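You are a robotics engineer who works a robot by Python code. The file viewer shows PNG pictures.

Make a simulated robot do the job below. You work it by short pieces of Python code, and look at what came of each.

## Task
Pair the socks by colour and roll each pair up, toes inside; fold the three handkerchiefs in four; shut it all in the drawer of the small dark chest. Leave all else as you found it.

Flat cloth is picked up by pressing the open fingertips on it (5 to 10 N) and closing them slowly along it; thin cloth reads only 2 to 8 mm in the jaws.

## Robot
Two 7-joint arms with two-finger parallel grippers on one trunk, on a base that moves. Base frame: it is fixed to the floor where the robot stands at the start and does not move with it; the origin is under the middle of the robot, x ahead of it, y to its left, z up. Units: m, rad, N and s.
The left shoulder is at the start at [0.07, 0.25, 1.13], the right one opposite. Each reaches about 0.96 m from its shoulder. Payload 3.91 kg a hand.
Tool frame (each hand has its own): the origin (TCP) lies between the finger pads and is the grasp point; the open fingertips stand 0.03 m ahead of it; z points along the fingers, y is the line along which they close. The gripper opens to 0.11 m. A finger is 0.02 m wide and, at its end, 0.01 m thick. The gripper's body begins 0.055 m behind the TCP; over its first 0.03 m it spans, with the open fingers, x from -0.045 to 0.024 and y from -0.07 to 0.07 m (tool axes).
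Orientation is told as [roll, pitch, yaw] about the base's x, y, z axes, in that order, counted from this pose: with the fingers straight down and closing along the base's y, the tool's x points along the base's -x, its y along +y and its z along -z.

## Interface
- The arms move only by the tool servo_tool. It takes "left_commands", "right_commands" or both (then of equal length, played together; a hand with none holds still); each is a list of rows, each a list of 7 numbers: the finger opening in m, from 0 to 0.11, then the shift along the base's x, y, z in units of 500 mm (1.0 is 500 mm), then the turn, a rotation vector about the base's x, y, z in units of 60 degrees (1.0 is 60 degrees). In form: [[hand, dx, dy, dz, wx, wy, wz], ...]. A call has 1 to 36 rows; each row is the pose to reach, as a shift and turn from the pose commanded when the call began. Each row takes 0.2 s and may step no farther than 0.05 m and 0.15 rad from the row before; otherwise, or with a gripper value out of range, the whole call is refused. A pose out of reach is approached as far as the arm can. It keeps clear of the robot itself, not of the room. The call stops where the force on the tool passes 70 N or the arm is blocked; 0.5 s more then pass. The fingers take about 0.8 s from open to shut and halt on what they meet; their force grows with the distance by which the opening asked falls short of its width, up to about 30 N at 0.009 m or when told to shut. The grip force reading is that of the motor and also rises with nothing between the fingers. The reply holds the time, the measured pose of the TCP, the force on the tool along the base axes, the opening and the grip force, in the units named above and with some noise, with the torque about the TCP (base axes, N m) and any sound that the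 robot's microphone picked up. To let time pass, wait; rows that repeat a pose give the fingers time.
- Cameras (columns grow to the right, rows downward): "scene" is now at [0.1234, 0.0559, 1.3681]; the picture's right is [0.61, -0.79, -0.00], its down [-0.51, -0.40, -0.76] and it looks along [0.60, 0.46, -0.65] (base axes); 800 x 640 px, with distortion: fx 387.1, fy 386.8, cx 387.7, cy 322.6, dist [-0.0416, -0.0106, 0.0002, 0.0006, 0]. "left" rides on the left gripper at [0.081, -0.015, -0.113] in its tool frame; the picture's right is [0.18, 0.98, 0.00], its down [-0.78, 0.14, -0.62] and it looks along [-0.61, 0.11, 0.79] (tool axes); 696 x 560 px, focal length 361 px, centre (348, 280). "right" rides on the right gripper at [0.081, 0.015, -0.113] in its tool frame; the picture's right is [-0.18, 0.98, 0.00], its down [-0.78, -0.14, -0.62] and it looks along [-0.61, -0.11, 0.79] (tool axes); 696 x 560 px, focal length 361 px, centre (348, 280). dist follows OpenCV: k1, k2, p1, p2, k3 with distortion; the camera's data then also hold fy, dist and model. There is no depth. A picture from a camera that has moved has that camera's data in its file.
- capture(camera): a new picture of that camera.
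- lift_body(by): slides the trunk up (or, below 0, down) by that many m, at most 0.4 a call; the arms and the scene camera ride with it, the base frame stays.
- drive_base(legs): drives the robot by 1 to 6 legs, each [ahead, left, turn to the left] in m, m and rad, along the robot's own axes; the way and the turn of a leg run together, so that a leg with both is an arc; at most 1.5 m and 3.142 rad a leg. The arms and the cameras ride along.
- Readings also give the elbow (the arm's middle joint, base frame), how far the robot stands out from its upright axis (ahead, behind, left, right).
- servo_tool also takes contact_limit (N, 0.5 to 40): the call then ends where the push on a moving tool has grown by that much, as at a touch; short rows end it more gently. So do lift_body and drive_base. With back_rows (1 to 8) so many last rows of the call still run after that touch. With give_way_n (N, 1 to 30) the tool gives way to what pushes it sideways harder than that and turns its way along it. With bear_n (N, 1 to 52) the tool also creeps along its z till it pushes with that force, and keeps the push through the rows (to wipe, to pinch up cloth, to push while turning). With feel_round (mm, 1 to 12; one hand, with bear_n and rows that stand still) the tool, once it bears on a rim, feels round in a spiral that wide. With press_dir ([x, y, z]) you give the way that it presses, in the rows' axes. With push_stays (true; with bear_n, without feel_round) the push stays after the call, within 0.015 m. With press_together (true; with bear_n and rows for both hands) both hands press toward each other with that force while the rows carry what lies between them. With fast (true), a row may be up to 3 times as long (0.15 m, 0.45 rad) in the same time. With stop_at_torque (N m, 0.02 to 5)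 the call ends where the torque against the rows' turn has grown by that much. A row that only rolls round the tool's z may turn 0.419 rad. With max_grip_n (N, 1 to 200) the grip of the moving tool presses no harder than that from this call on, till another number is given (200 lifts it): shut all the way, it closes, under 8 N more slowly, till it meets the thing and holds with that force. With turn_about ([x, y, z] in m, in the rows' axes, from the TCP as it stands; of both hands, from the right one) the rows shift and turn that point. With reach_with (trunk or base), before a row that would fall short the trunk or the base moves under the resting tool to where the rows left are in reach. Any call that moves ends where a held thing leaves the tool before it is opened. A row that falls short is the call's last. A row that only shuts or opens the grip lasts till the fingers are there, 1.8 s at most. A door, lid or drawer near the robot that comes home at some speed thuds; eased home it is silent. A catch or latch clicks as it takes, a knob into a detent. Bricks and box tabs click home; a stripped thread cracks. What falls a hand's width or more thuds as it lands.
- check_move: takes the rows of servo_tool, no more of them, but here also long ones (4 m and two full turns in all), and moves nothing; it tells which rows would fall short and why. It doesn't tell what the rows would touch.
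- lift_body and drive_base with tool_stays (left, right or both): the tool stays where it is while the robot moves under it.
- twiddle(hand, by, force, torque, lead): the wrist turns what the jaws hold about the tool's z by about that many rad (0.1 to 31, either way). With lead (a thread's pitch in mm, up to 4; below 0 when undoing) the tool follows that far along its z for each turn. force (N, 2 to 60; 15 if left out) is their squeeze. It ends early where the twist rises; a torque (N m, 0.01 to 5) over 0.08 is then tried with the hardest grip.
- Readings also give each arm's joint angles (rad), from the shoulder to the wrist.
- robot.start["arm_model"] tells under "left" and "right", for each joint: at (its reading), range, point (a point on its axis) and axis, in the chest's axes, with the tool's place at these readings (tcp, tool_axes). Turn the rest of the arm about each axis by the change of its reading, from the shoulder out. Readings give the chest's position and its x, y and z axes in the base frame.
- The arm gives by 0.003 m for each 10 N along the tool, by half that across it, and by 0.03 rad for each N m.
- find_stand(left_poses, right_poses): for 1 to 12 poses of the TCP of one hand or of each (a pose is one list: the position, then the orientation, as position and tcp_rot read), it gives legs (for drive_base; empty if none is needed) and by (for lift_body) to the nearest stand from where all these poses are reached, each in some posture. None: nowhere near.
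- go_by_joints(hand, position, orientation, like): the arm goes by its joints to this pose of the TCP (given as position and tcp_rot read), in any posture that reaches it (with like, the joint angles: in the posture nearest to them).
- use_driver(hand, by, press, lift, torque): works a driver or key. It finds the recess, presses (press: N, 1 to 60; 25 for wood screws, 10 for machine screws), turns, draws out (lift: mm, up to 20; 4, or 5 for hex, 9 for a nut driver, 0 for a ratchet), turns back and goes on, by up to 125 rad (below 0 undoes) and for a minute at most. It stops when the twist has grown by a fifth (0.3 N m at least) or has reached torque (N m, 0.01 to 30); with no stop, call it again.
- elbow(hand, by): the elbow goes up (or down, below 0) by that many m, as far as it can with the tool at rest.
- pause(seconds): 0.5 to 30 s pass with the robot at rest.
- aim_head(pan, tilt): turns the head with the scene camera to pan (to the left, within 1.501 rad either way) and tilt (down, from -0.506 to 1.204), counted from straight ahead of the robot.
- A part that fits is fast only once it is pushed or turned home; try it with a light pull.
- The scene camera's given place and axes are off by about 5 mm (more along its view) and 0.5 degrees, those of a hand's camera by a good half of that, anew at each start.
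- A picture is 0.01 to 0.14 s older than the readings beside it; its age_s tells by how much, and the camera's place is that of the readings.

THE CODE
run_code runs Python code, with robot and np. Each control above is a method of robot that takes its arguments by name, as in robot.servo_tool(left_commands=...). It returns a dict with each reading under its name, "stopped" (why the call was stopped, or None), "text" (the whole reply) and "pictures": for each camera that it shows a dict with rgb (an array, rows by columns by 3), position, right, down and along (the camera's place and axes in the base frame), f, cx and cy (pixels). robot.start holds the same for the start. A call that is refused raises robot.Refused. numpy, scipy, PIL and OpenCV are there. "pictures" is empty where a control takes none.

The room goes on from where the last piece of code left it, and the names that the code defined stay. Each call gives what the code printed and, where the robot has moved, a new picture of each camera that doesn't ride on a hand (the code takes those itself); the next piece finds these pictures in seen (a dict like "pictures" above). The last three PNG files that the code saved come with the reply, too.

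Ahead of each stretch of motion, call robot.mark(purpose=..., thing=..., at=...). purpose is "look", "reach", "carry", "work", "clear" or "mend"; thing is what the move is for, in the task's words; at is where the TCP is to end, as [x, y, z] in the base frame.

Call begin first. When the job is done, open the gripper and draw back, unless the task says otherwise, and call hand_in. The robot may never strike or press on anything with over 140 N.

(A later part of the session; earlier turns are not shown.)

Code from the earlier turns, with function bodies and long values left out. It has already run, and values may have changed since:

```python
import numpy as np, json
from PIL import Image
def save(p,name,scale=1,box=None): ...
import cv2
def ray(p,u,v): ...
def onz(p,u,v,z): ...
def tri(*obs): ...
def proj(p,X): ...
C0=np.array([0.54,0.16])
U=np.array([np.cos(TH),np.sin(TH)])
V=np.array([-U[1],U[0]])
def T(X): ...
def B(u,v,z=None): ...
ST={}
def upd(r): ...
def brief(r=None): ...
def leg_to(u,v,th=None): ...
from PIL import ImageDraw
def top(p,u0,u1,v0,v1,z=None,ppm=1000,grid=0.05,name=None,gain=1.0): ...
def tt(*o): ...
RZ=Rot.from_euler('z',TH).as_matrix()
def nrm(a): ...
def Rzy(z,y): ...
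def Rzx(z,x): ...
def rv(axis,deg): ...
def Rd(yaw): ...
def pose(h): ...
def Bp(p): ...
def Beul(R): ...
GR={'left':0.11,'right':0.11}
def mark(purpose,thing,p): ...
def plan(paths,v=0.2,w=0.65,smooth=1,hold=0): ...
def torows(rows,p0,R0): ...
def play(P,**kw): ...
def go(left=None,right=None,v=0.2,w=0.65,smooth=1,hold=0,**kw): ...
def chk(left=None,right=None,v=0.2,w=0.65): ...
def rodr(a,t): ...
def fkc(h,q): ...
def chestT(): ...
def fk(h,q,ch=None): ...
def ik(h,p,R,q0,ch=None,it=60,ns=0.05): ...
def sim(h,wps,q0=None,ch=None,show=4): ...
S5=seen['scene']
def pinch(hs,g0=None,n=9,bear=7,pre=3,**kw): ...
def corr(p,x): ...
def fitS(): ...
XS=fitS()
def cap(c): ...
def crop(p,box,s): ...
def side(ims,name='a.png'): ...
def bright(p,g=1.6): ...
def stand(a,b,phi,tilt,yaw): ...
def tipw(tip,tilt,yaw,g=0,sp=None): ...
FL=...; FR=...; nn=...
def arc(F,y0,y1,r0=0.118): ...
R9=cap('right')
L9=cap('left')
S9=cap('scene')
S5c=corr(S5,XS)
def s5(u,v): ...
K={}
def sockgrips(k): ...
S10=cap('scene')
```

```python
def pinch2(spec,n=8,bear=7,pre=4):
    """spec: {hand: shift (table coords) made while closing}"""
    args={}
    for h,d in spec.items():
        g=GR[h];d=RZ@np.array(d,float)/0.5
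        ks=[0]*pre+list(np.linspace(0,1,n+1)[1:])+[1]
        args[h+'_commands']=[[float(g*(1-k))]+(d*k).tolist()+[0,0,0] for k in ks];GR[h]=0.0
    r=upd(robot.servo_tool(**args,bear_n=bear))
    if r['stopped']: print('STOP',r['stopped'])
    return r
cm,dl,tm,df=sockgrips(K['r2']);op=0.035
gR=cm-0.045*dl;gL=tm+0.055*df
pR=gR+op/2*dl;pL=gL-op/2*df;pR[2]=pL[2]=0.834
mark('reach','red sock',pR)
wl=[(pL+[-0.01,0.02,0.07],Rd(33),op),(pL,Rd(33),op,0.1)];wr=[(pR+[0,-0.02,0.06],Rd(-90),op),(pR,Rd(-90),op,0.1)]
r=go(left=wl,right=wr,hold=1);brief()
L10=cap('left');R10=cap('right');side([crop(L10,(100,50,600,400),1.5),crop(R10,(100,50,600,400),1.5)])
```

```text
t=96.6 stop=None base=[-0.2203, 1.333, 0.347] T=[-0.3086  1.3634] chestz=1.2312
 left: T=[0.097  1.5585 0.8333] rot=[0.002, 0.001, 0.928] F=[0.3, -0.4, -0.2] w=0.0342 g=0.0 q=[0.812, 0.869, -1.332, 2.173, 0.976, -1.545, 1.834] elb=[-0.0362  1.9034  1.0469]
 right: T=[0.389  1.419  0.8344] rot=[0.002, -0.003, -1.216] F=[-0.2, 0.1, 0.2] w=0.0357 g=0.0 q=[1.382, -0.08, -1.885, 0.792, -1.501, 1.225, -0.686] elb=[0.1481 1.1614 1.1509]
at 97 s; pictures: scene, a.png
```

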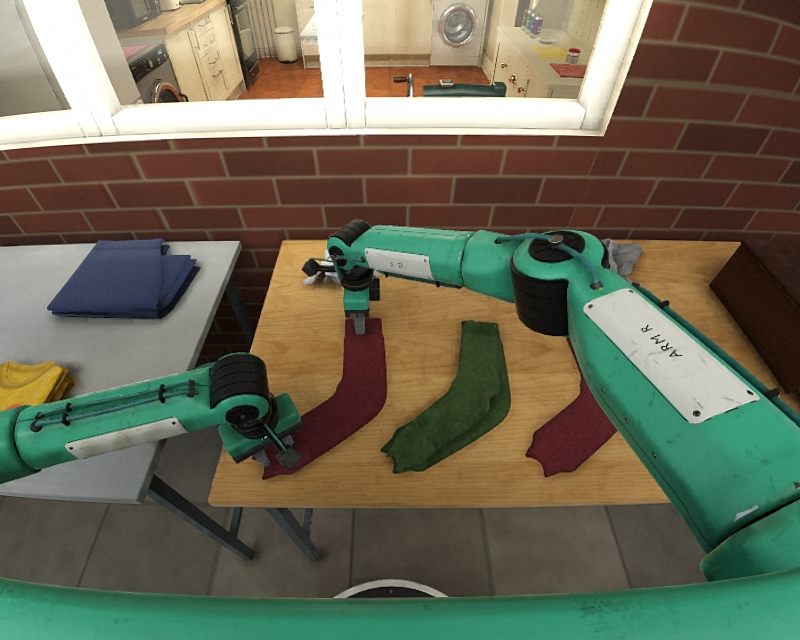

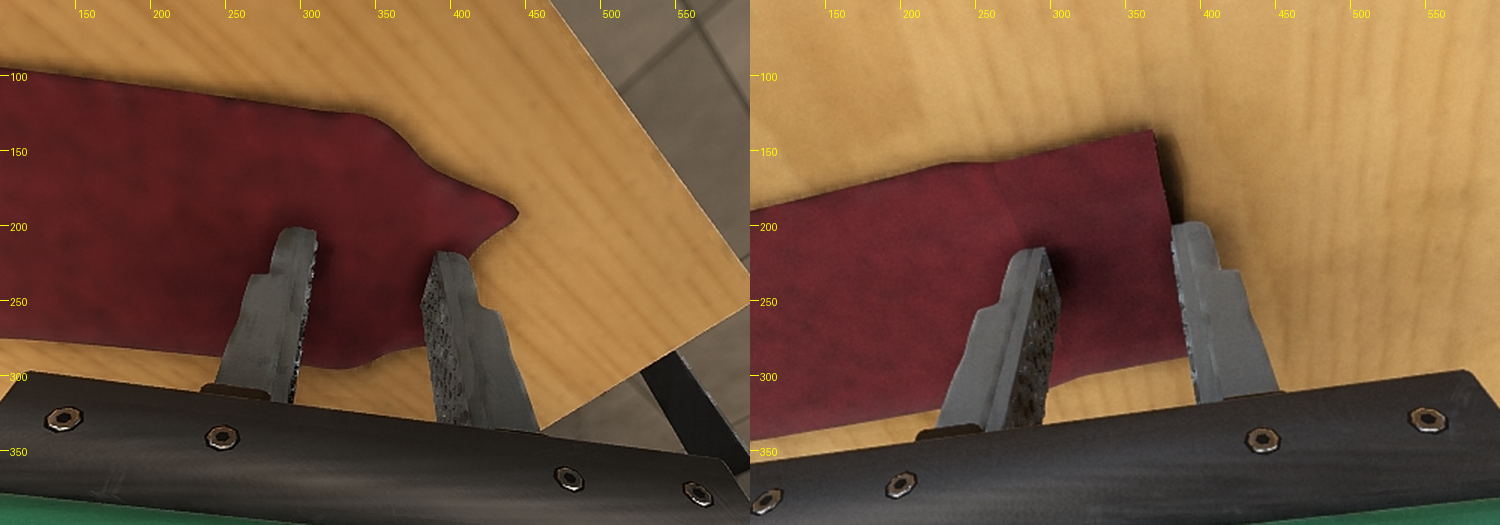

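```python
r=go(right=[(pR-[0.009,0,0.001],None,None)],smooth=0)
r=pinch2({'left':op/2*df,'right':-op/2*dl});brief()
pl,pr=pose('left')[0],pose('right')[0]
if min(ST['left_width'],ST['right_width'])>0.0012:
    mark('carry','red sock',[0.10,1.07,0.84])
    r=go(left=[(pl+[0,0,0.03],None,0,0.1),(pl+[-0.03,-0.05,0.18],Rd(45),0)],right=[(pr+[0,0,0.03],None,0),(pr+[-0.03,-0.05,0.18],Rd(-100),0)],v=0.18,hold=1);brief()
```

```text
t=100.0 stop=None base=[-0.2203, 1.333, 0.347] T=[-0.3086  1.3634] chestz=1.2312
 left: T=[0.107  1.5447 0.8295] rot=[0.0, 0.0, 0.928] F=[-1.4, 0.7, 5.4] w=0.0039 g=9.8 q=[0.817, 0.822, -1.332, 2.133, 0.972, -1.555, 1.834] elb=[-0.026   1.8901  1.0391]
 right: T=[0.3623 1.4177 0.8283] rot=[0.006, -0.004, -1.217] F=[1.8, 0.7, 6.9] w=0.0054 g=3.1 q=[1.391, -0.03, -1.906, 0.941, -1.532, 1.199, -0.583] elb=[0.1507 1.14   1.1541]
t=102.4 stop=None base=[-0.2203, 1.333, 0.347] T=[-0.3086  1.3634] chestz=1.2312
 left: T=[0.0775 1.4944 1.008 ] rot=[0.003, 0.0, 1.136] F=[0.0, 0.2, 0.0] w=0.0039 g=8.7 q=[1.225, 0.71, -1.311, 2.349, 1.401, -1.775, 2.375] elb=[0.0608 1.8573 1.129 ]
 right: T=[0.3316 1.3675 1.0055] rot=[-0.007, 0.0, -1.389] F=[0.2, 0.2, -0.4] w=0.0036 g=29.7 q=[1.67, 0.208, -1.808, 1.361, -1.426, 1.379, -0.276] elb=[0.1526 1.0465 1.2658]
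at 103 s; pictures: scene
```

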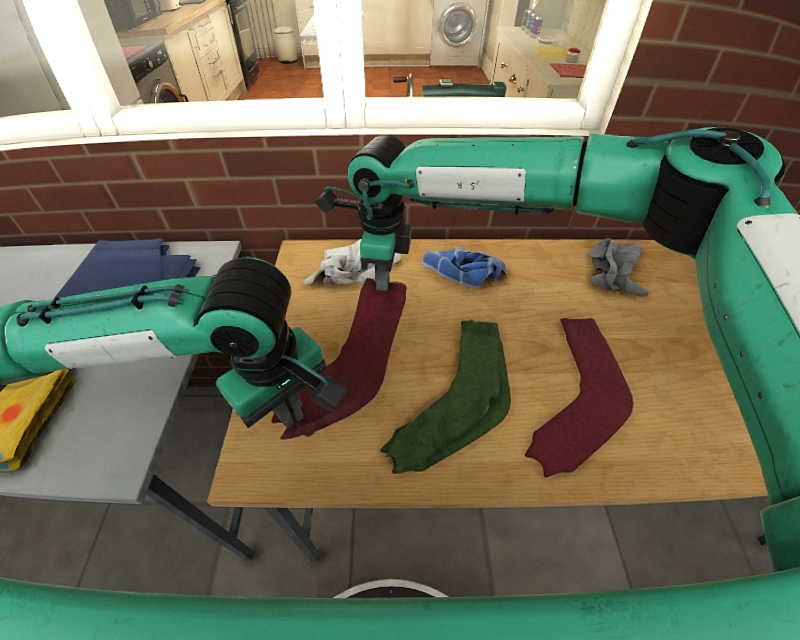

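```python
r=upd(robot.drive_base(legs=[leg_to(-0.32,0.97)]));brief()
FL=np.array([0.1015,1.0697,0.837]);FR=np.array([0.3523,0.932,0.837]);nn=np.array([0.48,0.877,0])
wl=[(FL-0.125*nn+[0,0,0.125],Rd(40),0)];wr=[(FR-0.125*nn+[0,0,0.125],Rd(-98),0)]
sim('left',wl)
r=go(left=wl,right=wr,v=0.13,hold=1);brief()
S9=cap('scene');side([crop(bright(S9,1.4),(240,280,540,520),3.5)])
```

```text
t=105.7 stop=None base=[-0.0946, 0.9578, 0.354] T=[-0.3202  0.9678] chestz=1.2312
 left: T=[0.0661 1.1022 1.0073] rot=[0.003, 0.001, 1.138] F=[0.3, -0.3, -0.1] w=0.0039 g=8.7 q=[1.223, 0.71, -1.312, 2.349, 1.4, -1.775, 2.374] elb=[0.0482 1.4633 1.1291]
 right: T=[0.3206 0.9756 1.0054] rot=[-0.005, -0.002, -1.393] F=[-0.1, -0.1, -0.2] w=0.0036 g=30.0 q=[1.67, 0.208, -1.808, 1.361, -1.426, 1.379, -0.269] elb=[0.1436 0.6537 1.2661]
   [0.042 0.96  0.962] q [ 1.28  0.31 -1.55  2.17  1.3  -1.67  2.54] err 0.000 0.00 elb [0.12 1.32 1.12]
t=109.1 stop=None base=[-0.0946, 0.9579, 0.354] T=[-0.3201  0.9679] chestz=1.2307
 left: T=[0.0416 0.9577 0.962 ] rot=[-0.002, -0.004, 1.056] F=[0.5, -0.2, 0.2] w=0.0039 g=9.2 q=[1.222, 0.3, -1.496, 2.176, 1.271, -1.735, 2.541] elb=[0.1144 1.3164 1.1   ]
 right: T=[0.2924 0.821  0.9624] rot=[-0.003, 0.002, -1.363] F=[0.0, -0.5, 0.0] w=0.0036 g=29.8 q=[1.66, 0.562, -1.892, 1.642, -1.511, 1.29, -0.365] elb=[0.0973 0.5193 1.2559]
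at 109 s; pictures: scene, a.png
```

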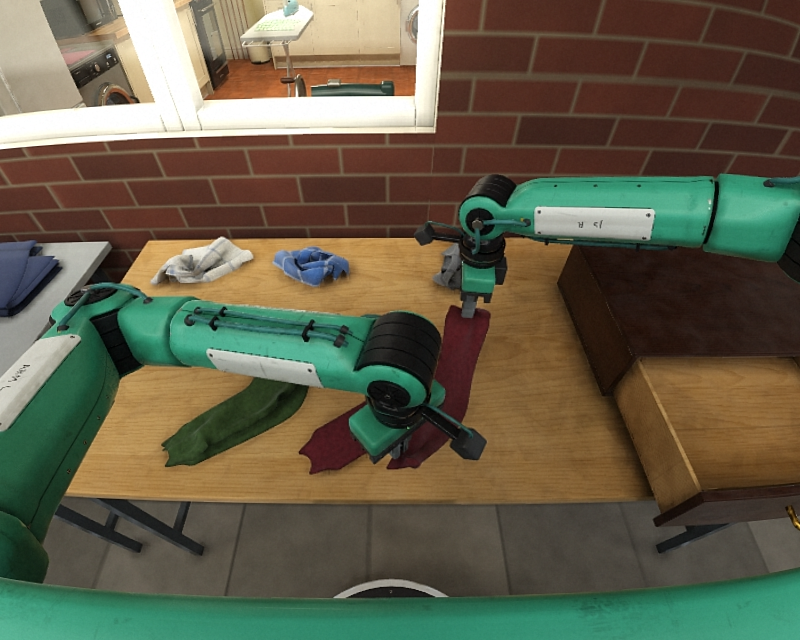

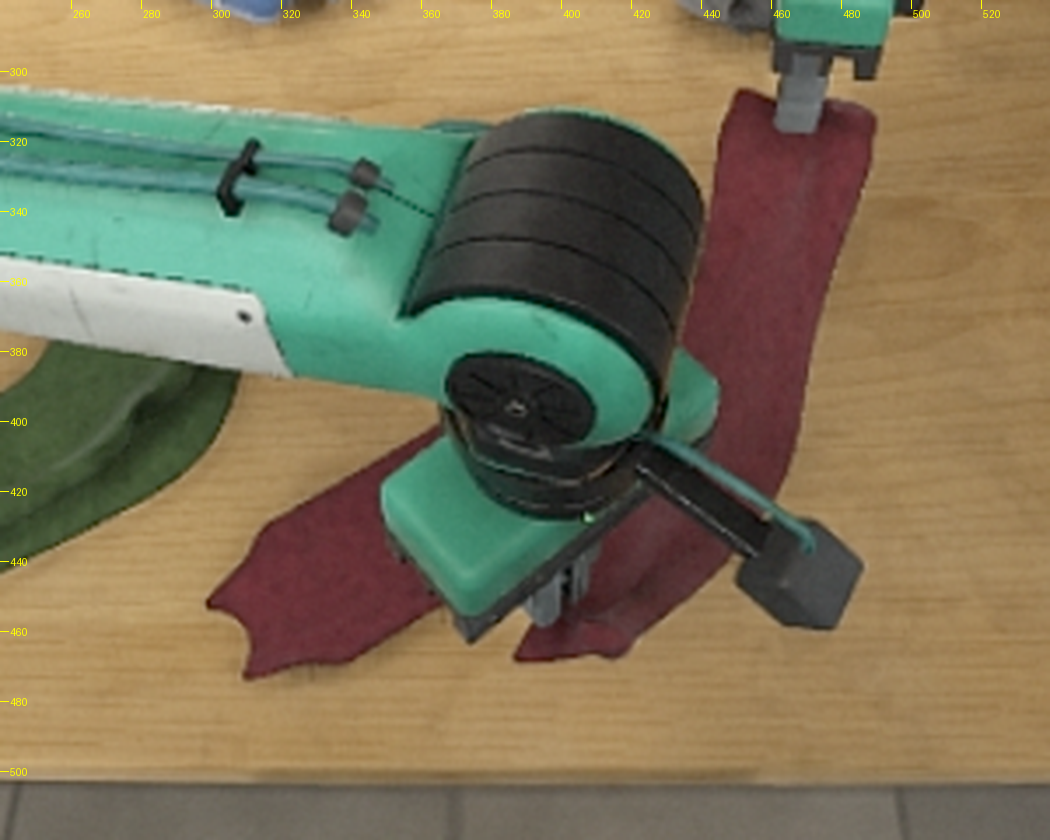

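```python
def arc(F,y0,y1,r0=0.125,h0=0.108):
    out=[]
    for a,k in((75,0.2),(50,.5),(25,.8),(0,1)):
        a_=np.radians(a);out.append((F+r0*(np.cos(a_)-1)*nn+[0,0,h0*np.sin(a_)],Rd(y0+k*(y1-y0)),0))
    return out
r=go(left=arc(FL,40,32.5),right=arc(FR,-98,-91),v=0.11,hold=1);brief()
R9=cap('right');L9=cap('left');S9=cap('scene')
side([crop(bright(L9,1.3),(0,0,550,400),1.5),crop(bright(R9,1.3),(0,0,550,400),1.5)])
```

```text
t=112.6 stop=None base=[-0.0946, 0.9579, 0.354] T=[-0.3201  0.9679] chestz=1.2309
 left: T=[0.1011 1.0712 0.8373] rot=[0.0, 0.002, 0.918] F=[0.2, 0.0, 0.1] w=0.0039 g=9.3 q=[1.101, 0.625, -1.635, 2.072, 1.068, -1.464, 2.053] elb=[0.0481 1.4345 1.0781]
 right: T=[0.3516 0.932  0.8372] rot=[0.005, -0.003, -1.231] F=[0.2, -0.2, 0.5] w=0.0036 g=30.3 q=[1.428, 0.197, -1.902, 1.164, -1.571, 1.183, -0.567] elb=[0.1403 0.6569 1.1691]
at 113 s; pictures: scene, a.png
```

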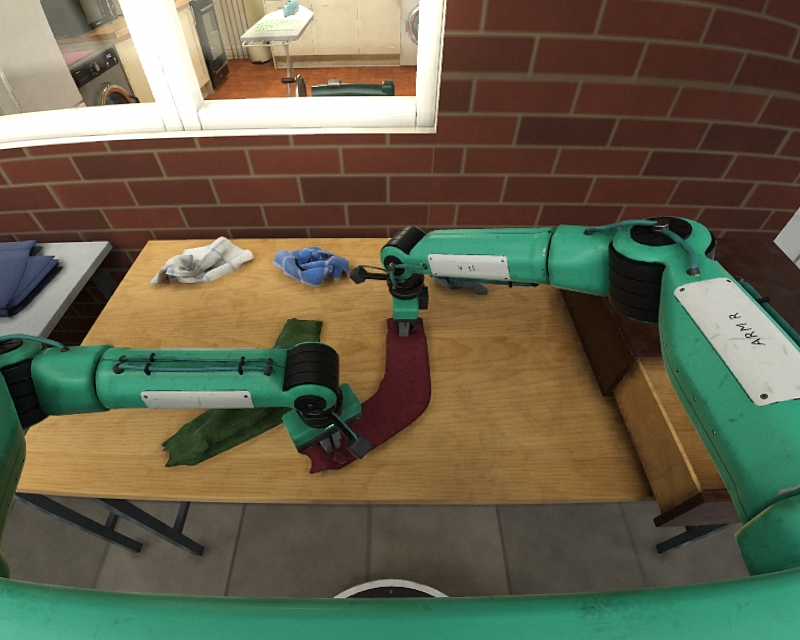

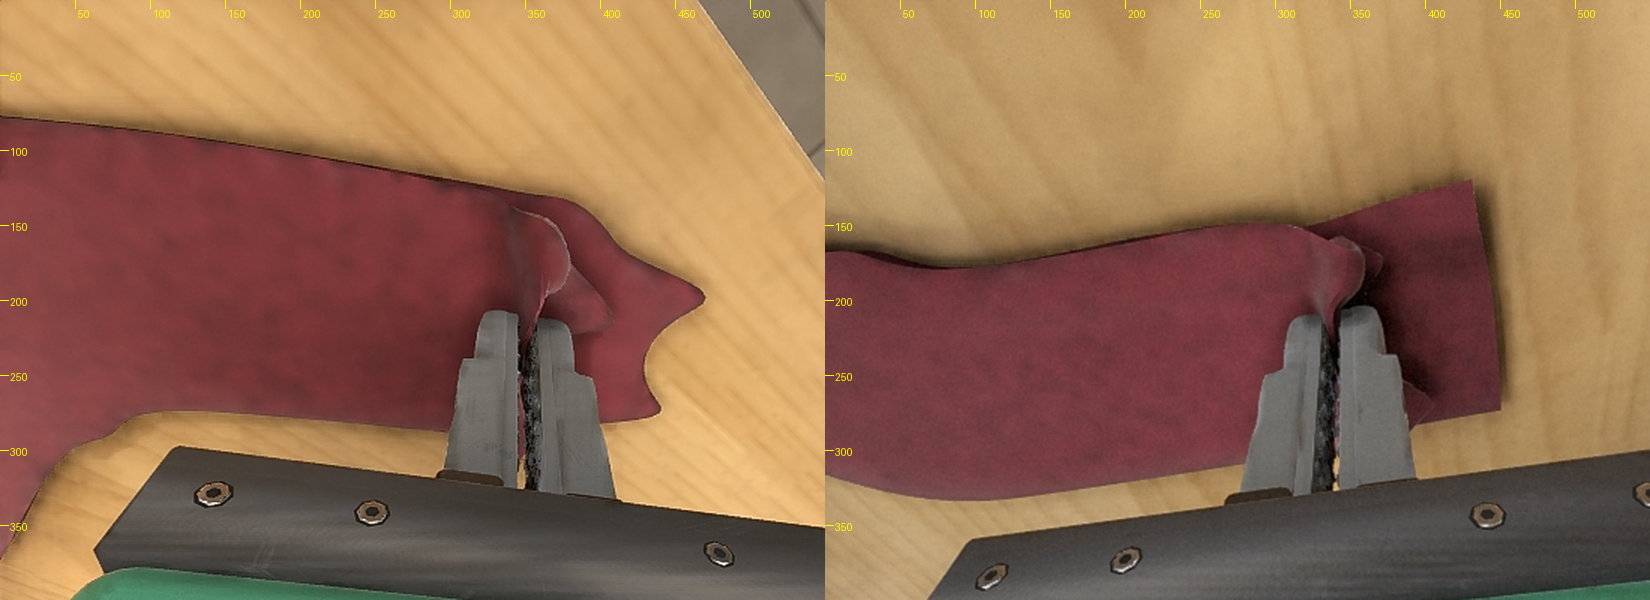

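```python
cm,dl,tm,df=sockgrips(K['r1'])
mark('clear','red socks',[0.12,1.42,1.0])
r=go(left=[(FL-[0,0,0.004],None,0.004),(FL-0.018*df-[0,0,0.004],None,0.036)],right=[(FR-[0,0,0.003],None,0.004),(FR+0.018*dl-[0,0,0.003],None,0.036)],v=0.03,smooth=0,hold=1)
def frame(d):
    d=nrm([d[0],d[1],0]);return d,np.array([-d[1],d[0],0]),np.degrees(np.arctan2(d[1],d[0]))-90
def tw(tip,d,tilt,g,sp=None):
    d,b,yaw=frame(d);R=rv(b,tilt)@Rd(yaw);w=(np.array(tip,float)-0.03*R[:,2],R,g)
    return w+((sp,) if sp else ())
tip=tm+0.02*df
mark('reach','toes of the red socks',tip+[0,0,0.03])
wr=[(FR+0.018*dl+[0,0,0.05],None,0.04),([0.27,0.96,0.95],Rd(-115),0.04),tw(tip+[0,0,0.06],df,-5,0.04)]
wl=[(FL-0.018*df+[0,0,0.05],None,0.04),([0.09,1.30,0.98],Rd(0),0.04),([0.10,1.46,1.02],Rd(-30),0.04)]
sim('right',wr+[tw(tip,df,-5,0),tw(tip+0.07*df+[0,0,0.02],df,55,0),tw([0.2,0.93,0.82],[1,0,0],-10,0),tw([0.28,0.93,0.82],[1,0,0],55,0)])
r=go(left=wl,right=wr,hold=1);brief()
R9=cap('right');S9=cap('scene')
side([top(bright(S9,1.3),0.0,0.48,0.83,1.2,z=0.802,ppm=1500),top(bright(R9,1.3),0.0,0.24,0.98,1.2,z=0.802,ppm=3000)])
```

```text
[0.37  0.932 0.887] q [ 1.47  0.19 -1.83  1.12 -1.55  1.27 -0.62] err 0.000 0.00 elb [0.14 0.66 1.18]
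   [0.27 0.96 0.95] q [ 1.56  0.28 -1.79  1.54 -1.57  1.35  0.12] err 0.000 0.00 elb [0.14 0.62 1.22]
   [0.081 1.1   0.89 ] q [ 1.45 -0.07 -1.86  1.72 -1.77  1.4   1.27] err 0.000 0.00 elb [0.14 0.76 1.18]
   [0.081 1.1   0.83 ] q [ 1.35 -0.09 -1.93  1.64 -1.86  1.34  1.25] err 0.000 0.00 elb [0.14 0.77 1.14]
   [0.134 1.018 0.837] q [ 0.96  0.44 -1.48  1.57 -1.18  1.    0.21] err 0.000 0.00 elb [0.05 0.56 1.02]
   [0.195 0.93  0.85 ] q [ 1.36  0.4  -1.84  1.83 -2.04  1.28 -0.02] err 0.000 0.00 elb [0.12 0.58 1.15]
   [0.305 0.93  0.837] q [ 1.21 -0.24 -1.76  0.07 -1.17  1.98 -1.21] err 0.007 0.14 elb [0.11 0.83 1.09]
t=117.5 stop=None base=[-0.0946, 0.9579, 0.354] T=[-0.3201  0.9679] chestz=1.2323
 left: T=[0.101  1.4605 1.0192] rot=[0.002, 0.002, -0.175] F=[0.3, 0.1, 0.1] w=0.039 g=0.0 q=[1.34, 1.587, -1.401, 2.086, 1.539, -1.517, -0.024] elb=[-0.2362  1.617   1.233 ]
 right: T=[0.0807 1.0994 0.8895] rot=[0.091, 0.0, -2.217] F=[-0.2, -0.2, -0.1] w=0.0387 g=0.1 q=[1.527, -0.093, -1.934, 1.733, -1.709, 1.309, 1.29] elb=[0.1456 0.7721 1.208 ]
at 118 s; pictures: scene, a.png
```

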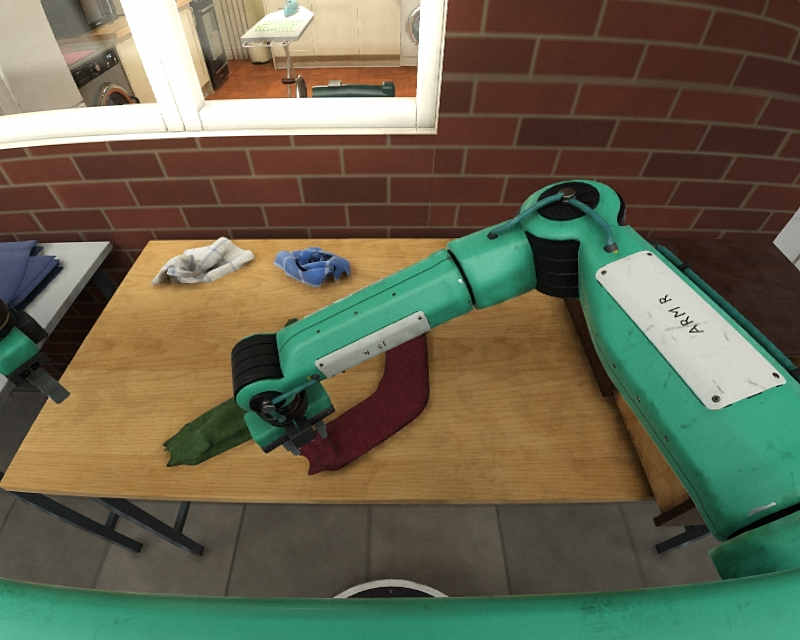

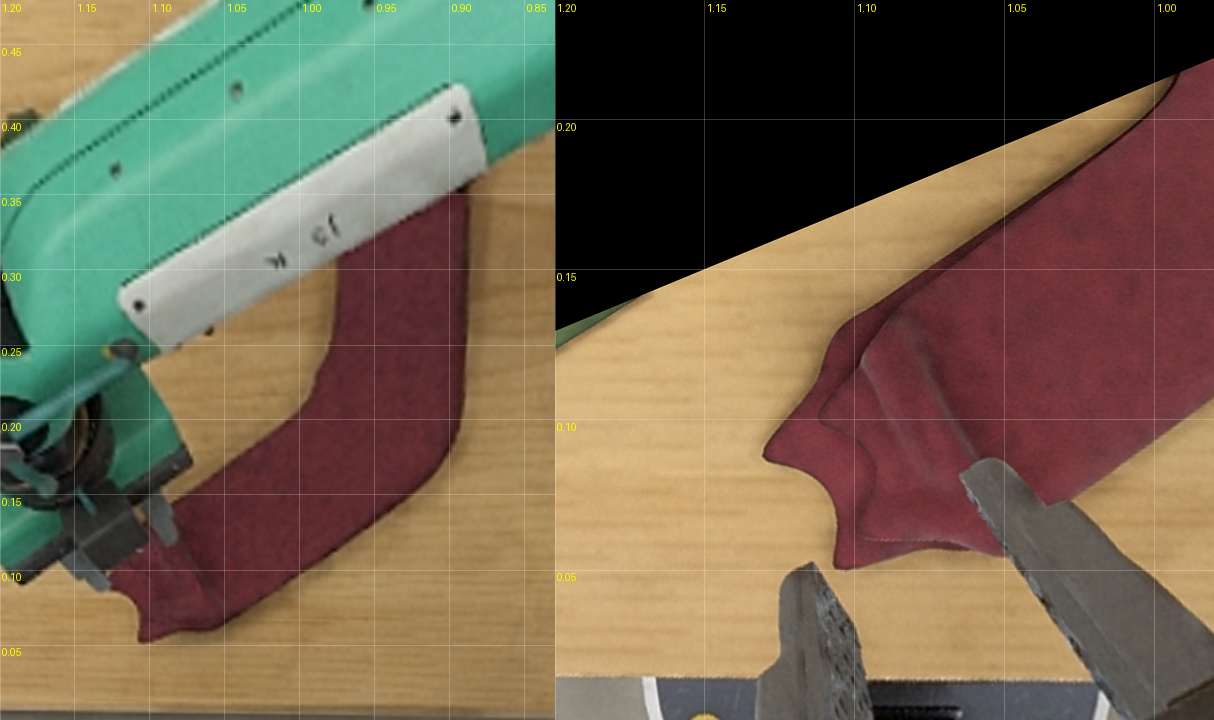

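```python
tm=np.array([0.069,1.119,0.80]);df=nrm([0.545,-0.838,0])
tip=tm+0.025*df
r=go(right=[tw(tip+[0,0,0.007],df,-5,0.046)],v=0.1)
r=pinch2({'right':0.021*df},pre=5,bear=8);brief()
R9=cap('right')
side([crop(bright(R9,1.4),(100,50,600,400),2)])
```

```text
t=122.1 stop=None base=[-0.0946, 0.9579, 0.354] T=[-0.3201  0.9679] chestz=1.2323
 left: T=[0.1005 1.4605 1.0192] rot=[0.002, 0.002, -0.173] F=[0.4, -0.4, -0.2] w=0.039 g=0.1 q=[1.34, 1.585, -1.401, 2.086, 1.538, -1.517, -0.023] elb=[-0.2362  1.617   1.233 ]
 right: T=[0.0929 1.0836 0.8314] rot=[0.087, 0.004, -2.218] F=[-1.9, 1.0, 7.5] w=0.0069 g=3.9 q=[1.445, -0.07, -2.014, 1.677, -1.794, 1.237, 1.257] elb=[0.1431 0.7626 1.1739]
at 122 s; pictures: scene, a.png
```

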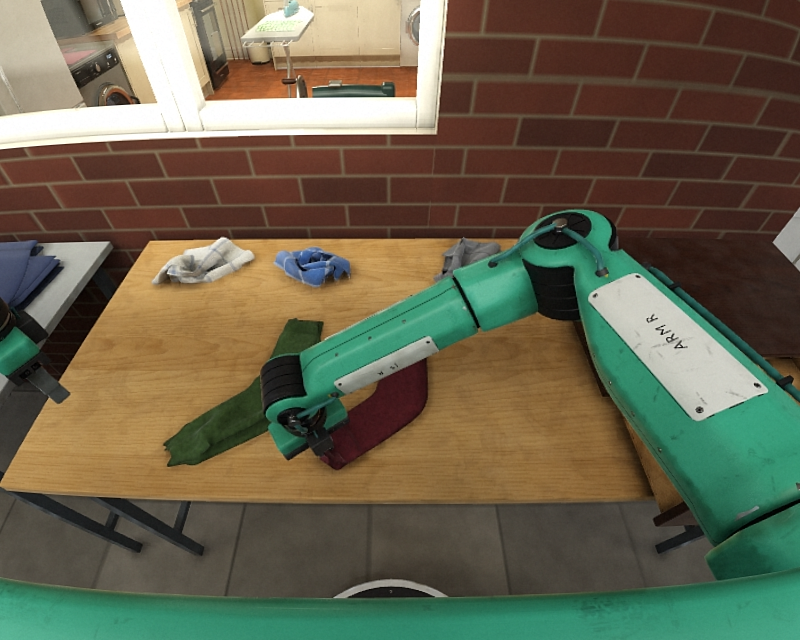

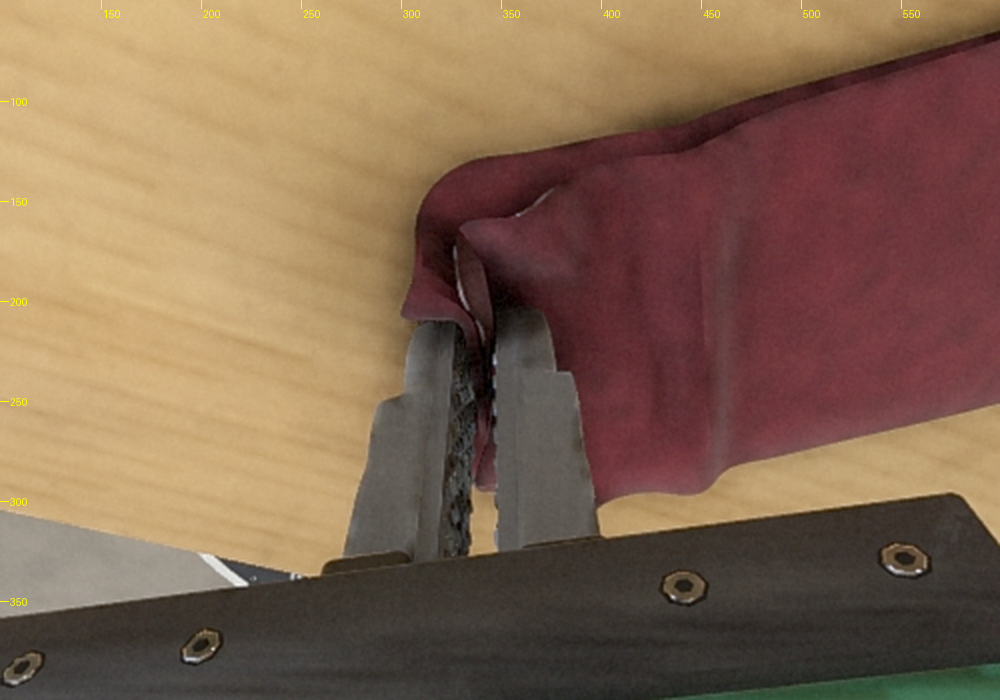

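```python
def tipnow(h='right'):
    p,R=pose(h);return p+0.03*R[:,2]
G=tipnow();G[2]=0.80
mark('work','red socks',G+0.04*df+[0,0,0.04])
r=go(right=[tw(G+[0,0,0.012],df,0,0,0.05),tw(G+0.008*df+[0,0,0.026],df,22,0),tw(G+0.02*df+[0,0,0.023],df,53,0)],hold=1);brief()
R9=cap('right');S9=cap('scene')
side([crop(bright(R9,1.4),(100,50,600,400),2),crop(bright(S9,1.4),(280,370,440,490),5)])
```

```text
t=124.6 stop=None base=[-0.0946, 0.9579, 0.354] T=[-0.3201  0.9679] chestz=1.232
 left: T=[0.1007 1.4603 1.0193] rot=[0.002, 0.002, -0.173] F=[0.3, -0.6, -0.3] w=0.039 g=0.1 q=[1.34, 1.587, -1.401, 2.084, 1.538, -1.515, -0.026] elb=[-0.2362  1.617   1.233 ]
 right: T=[0.1195 1.0431 0.8376] rot=[-0.923, 0.002, -2.209] F=[-0.4, -0.2, 0.8] w=0.0045 g=30.0 q=[1.037, 0.405, -1.599, 1.602, -1.171, 0.904, 0.257] elb=[0.0717 0.5778 1.0411]
at 125 s; pictures: scene, a.png
```

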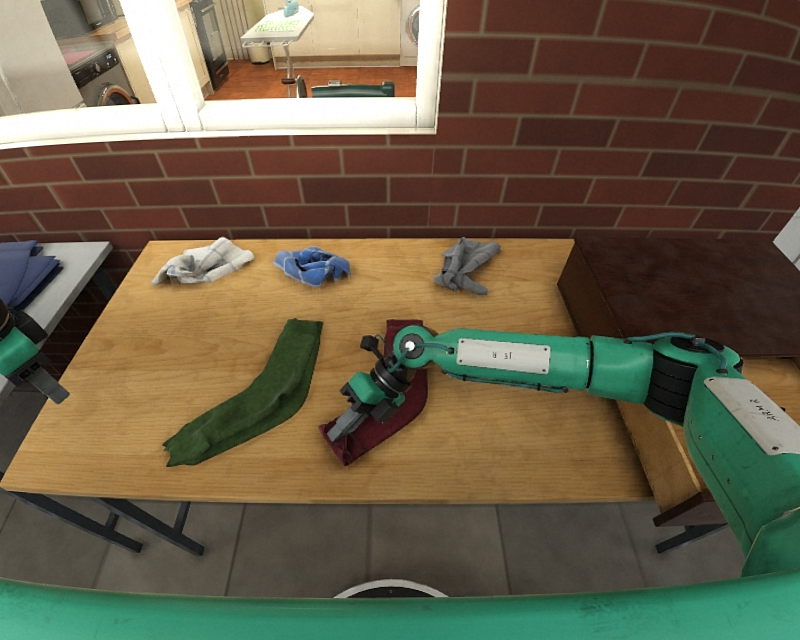

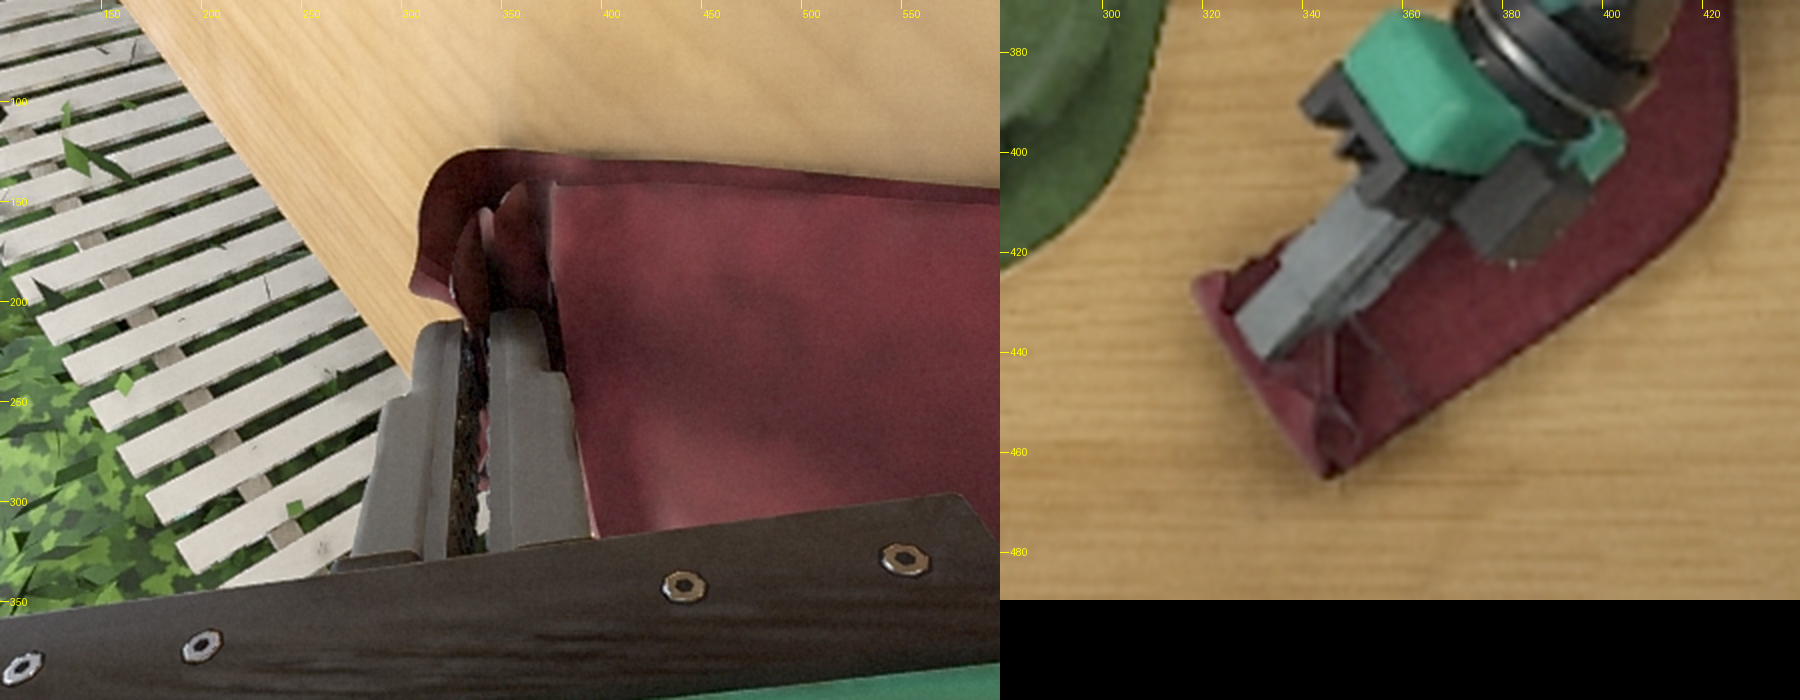

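```python
r=go(right=[tw(G+0.047*df+[0,0,0.021],df,53,0)],v=0.06,hold=1);brief()
R9=cap('right');S9=cap('scene')
side([crop(bright(R9,1.6),(200,50,500,350),2.5),crop(bright(S9,1.5),(280,370,440,490),5)])
```

```text
t=125.9 stop=None base=[-0.0946, 0.9579, 0.354] T=[-0.3201  0.9679] chestz=1.232
 left: T=[0.1008 1.4603 1.0193] rot=[0.002, 0.002, -0.173] F=[0.0, -0.6, -0.4] w=0.039 g=0.1 q=[1.34, 1.587, -1.401, 2.084, 1.538, -1.515, -0.026] elb=[-0.2362  1.617   1.233 ]
 right: T=[0.1331 1.0219 0.8397] rot=[-0.922, 0.002, -2.21] F=[0.0, 0.1, 0.6] w=0.0045 g=30.0 q=[1.04, 0.44, -1.58, 1.592, -1.145, 0.942, 0.215] elb=[0.068  0.5641 1.045 ]
at 126 s; pictures: scene, a.png
```

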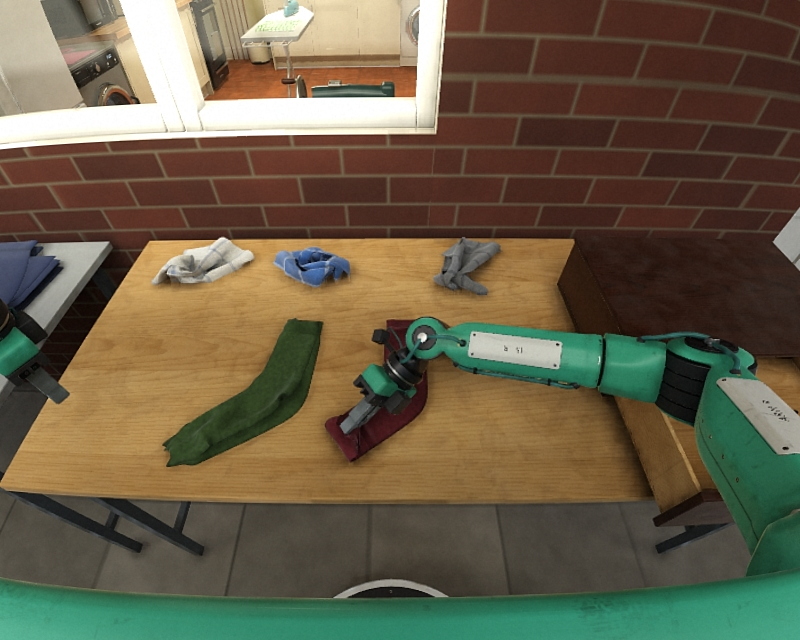

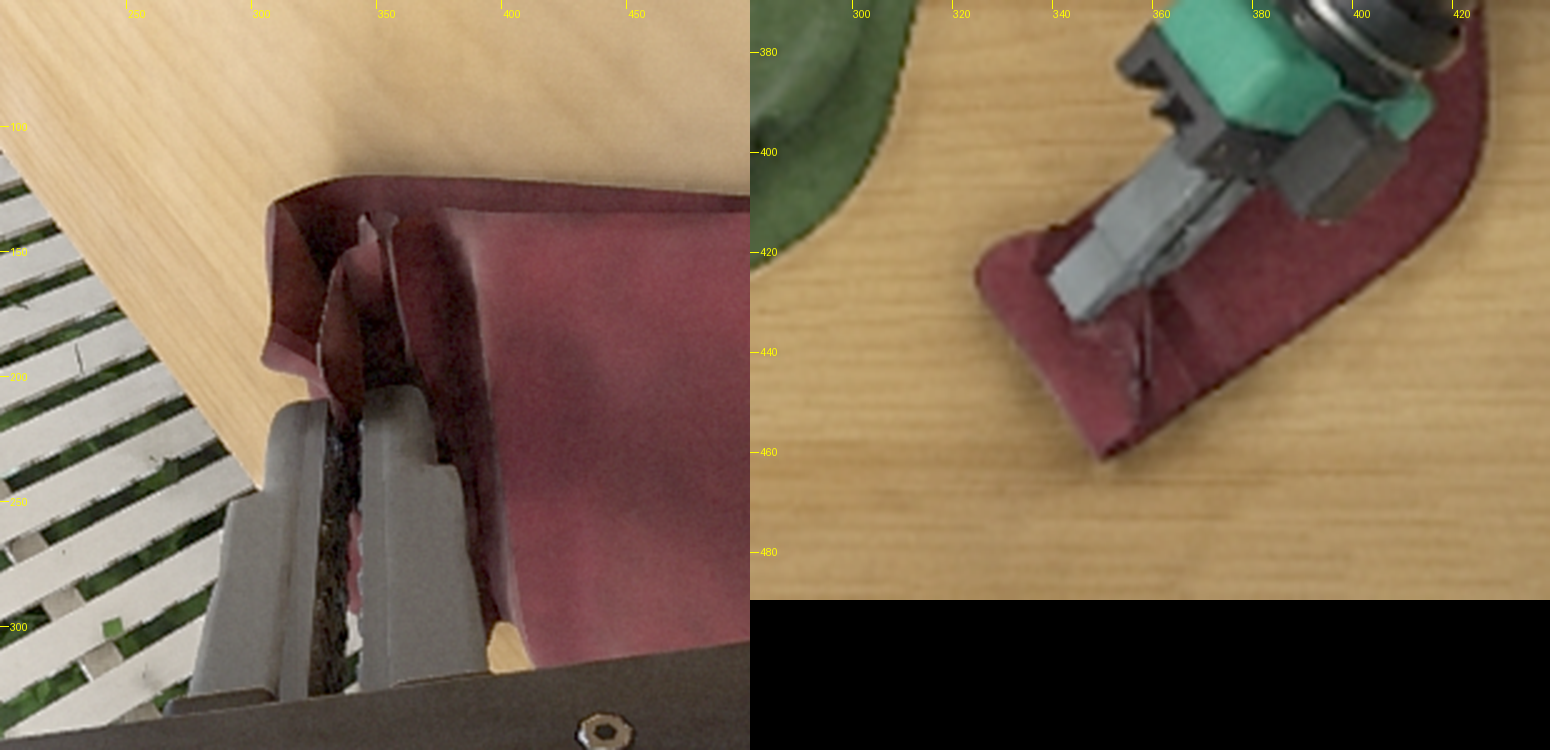

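```python
t0=G+0.056*df+[0,0,0.020]
d,b,_=frame(df)
r=go(right=[tw(t0,df,53,0,0.06),tw(t0+[0,0,0.004],df,53,0.016),],smooth=0,hold=1)
r=go(right=[tw(t0+0.035*df+[0,0,0.018],df,50,0.018,0.08),tw(t0+0.03*df+[0,0,0.05],df,25,0.03),tw(t0-0.02*df+[0,0,0.06],df,0,0.045)],hold=1);brief()
R9=cap('right');S9=cap('scene')
side([crop(bright(R9,1.6),(150,20,550,350),2.3),crop(bright(S9,1.5),(280,370,440,490),5)])
```

```text
t=129.5 stop=None base=[-0.0946, 0.9579, 0.354] T=[-0.3201  0.9679] chestz=1.2311
 left: T=[0.1009 1.46   1.0193] rot=[0.004, 0.004, -0.173] F=[0.1, -0.2, 0.1] w=0.039 g=0.1 q=[1.342, 1.587, -1.4, 2.087, 1.539, -1.52, -0.023] elb=[-0.2363  1.617   1.2322]
 right: T=[0.115  1.0516 0.9097] rot=[0.006, -0.003, -2.21] F=[-0.1, -0.4, 0.4] w=0.0444 g=0.0 q=[1.545, 0.091, -1.89, 1.805, -1.676, 1.269, 1.155] elb=[0.1488 0.6997 1.2151]
at 130 s; pictures: scene, a.png
```

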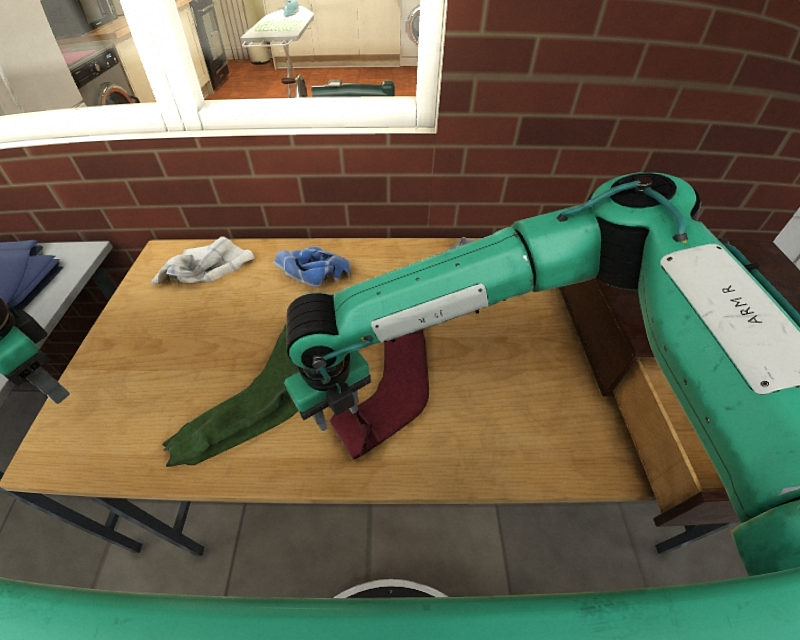

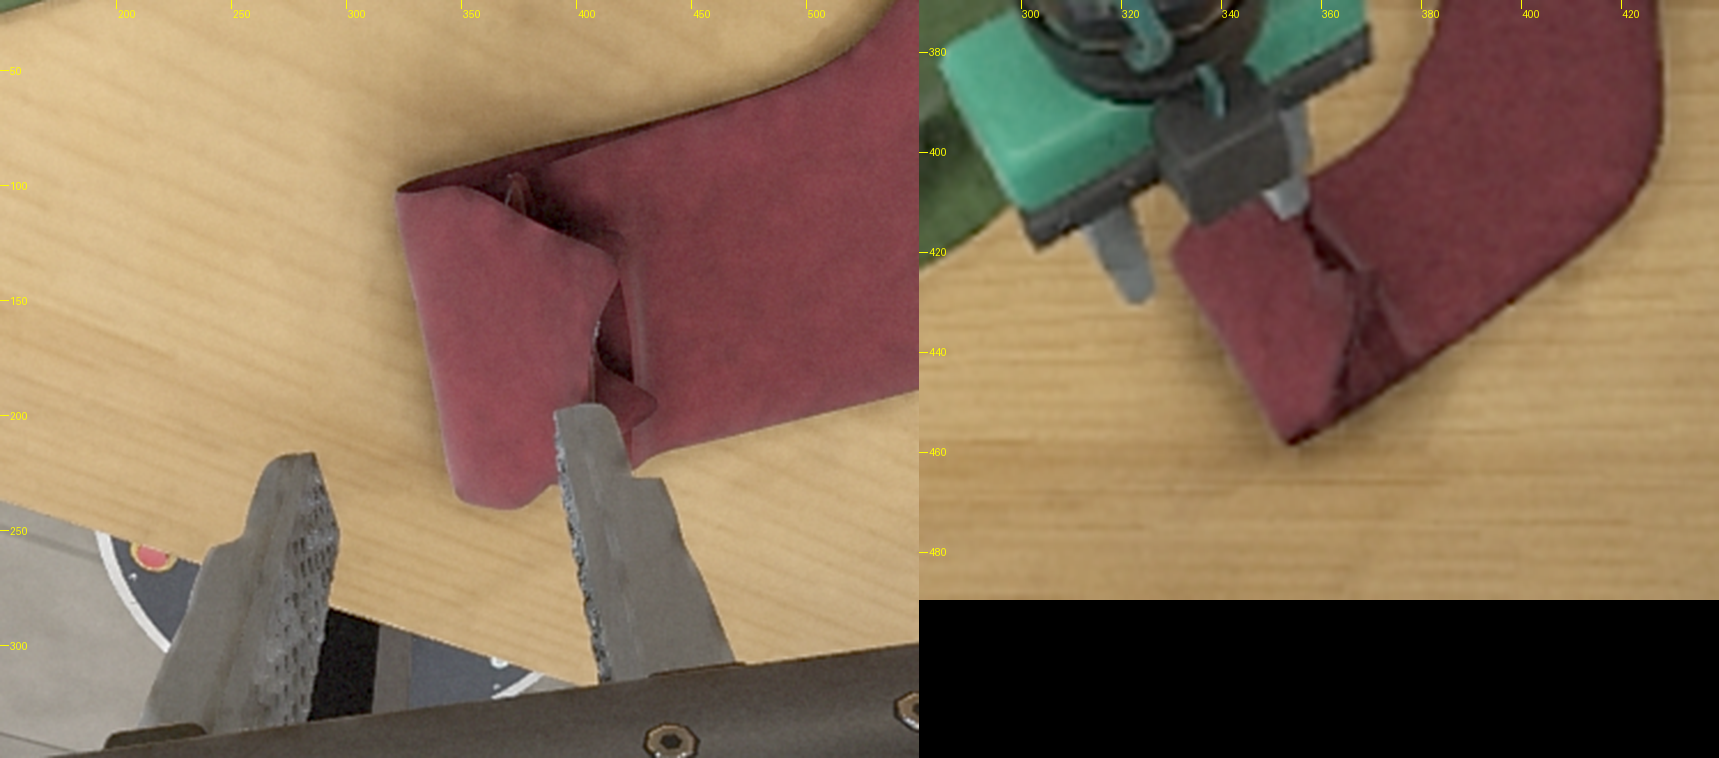

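```python
def topd(p,o,d,s0,s1,w0,w1,z,ppm=3000,grid=0.02,gam=1.5):
    d,b,_=frame(d);W=int((s1-s0)*ppm);H=int((w1-w0)*ppm)
    SS,WW=np.meshgrid(s0+(np.arange(W)+.5)/ppm,w1-(np.arange(H)+.5)/ppm)
    uu=o[0]+SS*d[0]+WW*b[0];vv=o[1]+SS*d[1]+WW*b[1]
    X=np.stack([C0[0]+uu*U[0]+vv*V[0],C0[1]+uu*U[1]+vv*V[1],np.full_like(uu,z)],-1).reshape(-1,3)
    px=proj(p,X).astype(np.float32);px[((X-p['position'])@p['along'])<0.02]=-10;px=px.reshape(H,W,2)
    I=Image.fromarray(cv2.remap(bright(p,gam)['rgb'],px[...,0],px[...,1],cv2.INTER_CUBIC));dr=ImageDraw.Draw(I,'RGBA')
    for a in np.arange(np.ceil(s0/grid-1e-6),np.floor(s1/grid)+1)*grid:
        x=(a-s0)*ppm;dr.line([(x,0),(x,H)],fill=(255,255,255,45));dr.text((x+2,2),f'{a:.2f}',fill=(0,0,255,255))
    for a in np.arange(np.ceil(w0/grid-1e-6),np.floor(w1/grid)+1)*grid:
        y=(w1-a)*ppm;dr.line([(0,y),(W,y)],fill=(255,255,255,45));dr.text((2,y+1),f'{a:.2f}',fill=(0,0,255,255))
    return I
print(tt((R9,322,101),(S9,330,421)),tt((R9,348,236),(S9,353,458)))
side([topd(R9,tm,df,0,0.28,-0.08,0.12,0.81),topd(S9,tm,df,0,0.28,-0.08,0.12,0.81)])
```

```text
(array([0.1459, 1.0768, 0.8081]), [0.0003, 0.0003]) (array([0.0748, 1.0315, 0.8116]), [0.0003, 0.0003])
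at 130 s; pictures: a.png
```

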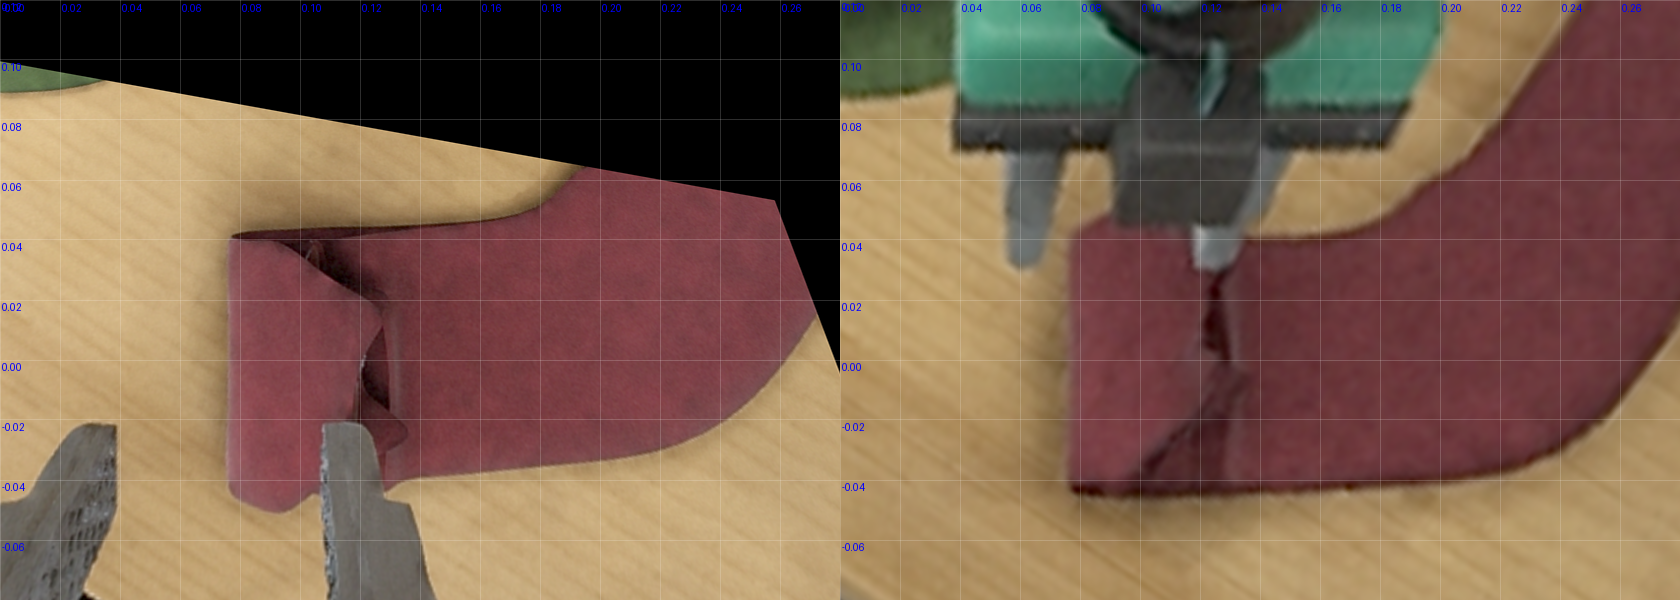

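```python
def foldpinch(rear,d,op=0.036,tilt=-14,ztab=0.799,back=0.007,thick=0.010,bear=6,wait=4):
    """rear: point on the bundle's rear edge. rear fingertip goes on the table behind it"""
    d,b,_=frame(d);R=rv(b,tilt)@Rd(frame(d)[2]);y=R[:,1]
    rt=np.array([rear[0],rear[1],ztab])-back*d            # inner edge of rear fingertip
    c=rt+op/2*y+[0,0,0.010*abs(np.sin(np.radians(tilt)))+0.003]
    r=go(right=[tw(c+[0,0,0.03],d,tilt,op),tw(c,d,tilt,op,0.08)])
    r=pinch2({'right':(op-thick)/2*y},pre=wait,bear=bear,n=7)
    return r
mark('reach','red socks',tm+0.085*df+[0,0,0.035])
r=foldpinch(tm+0.076*df,df);brief()
R9=cap('right');S9=cap('scene')
side([crop(bright(R9,1.6),(150,20,550,350),2.3),crop(bright(S9,1.5),(280,370,440,490),5)])
```

```text
t=133.7 stop=None base=[-0.0947, 0.9579, 0.354] T=[-0.3202  0.968 ] chestz=1.2336
 left: T=[0.1007 1.4603 1.0193] rot=[0.002, 0.004, -0.173] F=[0.7, -0.4, -0.1] w=0.039 g=0.1 q=[1.339, 1.585, -1.403, 2.086, 1.536, -1.513, -0.023] elb=[-0.2363  1.6169  1.234 ]
 right: T=[0.1195 1.0412 0.8341] rot=[0.243, 0.002, -2.215] F=[0.0, 0.6, 4.5] w=0.0063 g=6.0 q=[1.491, -0.047, -2.065, 1.693, -1.815, 1.323, 1.255] elb=[0.1459 0.753  1.1919]
at 134 s; pictures: scene, a.png
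```

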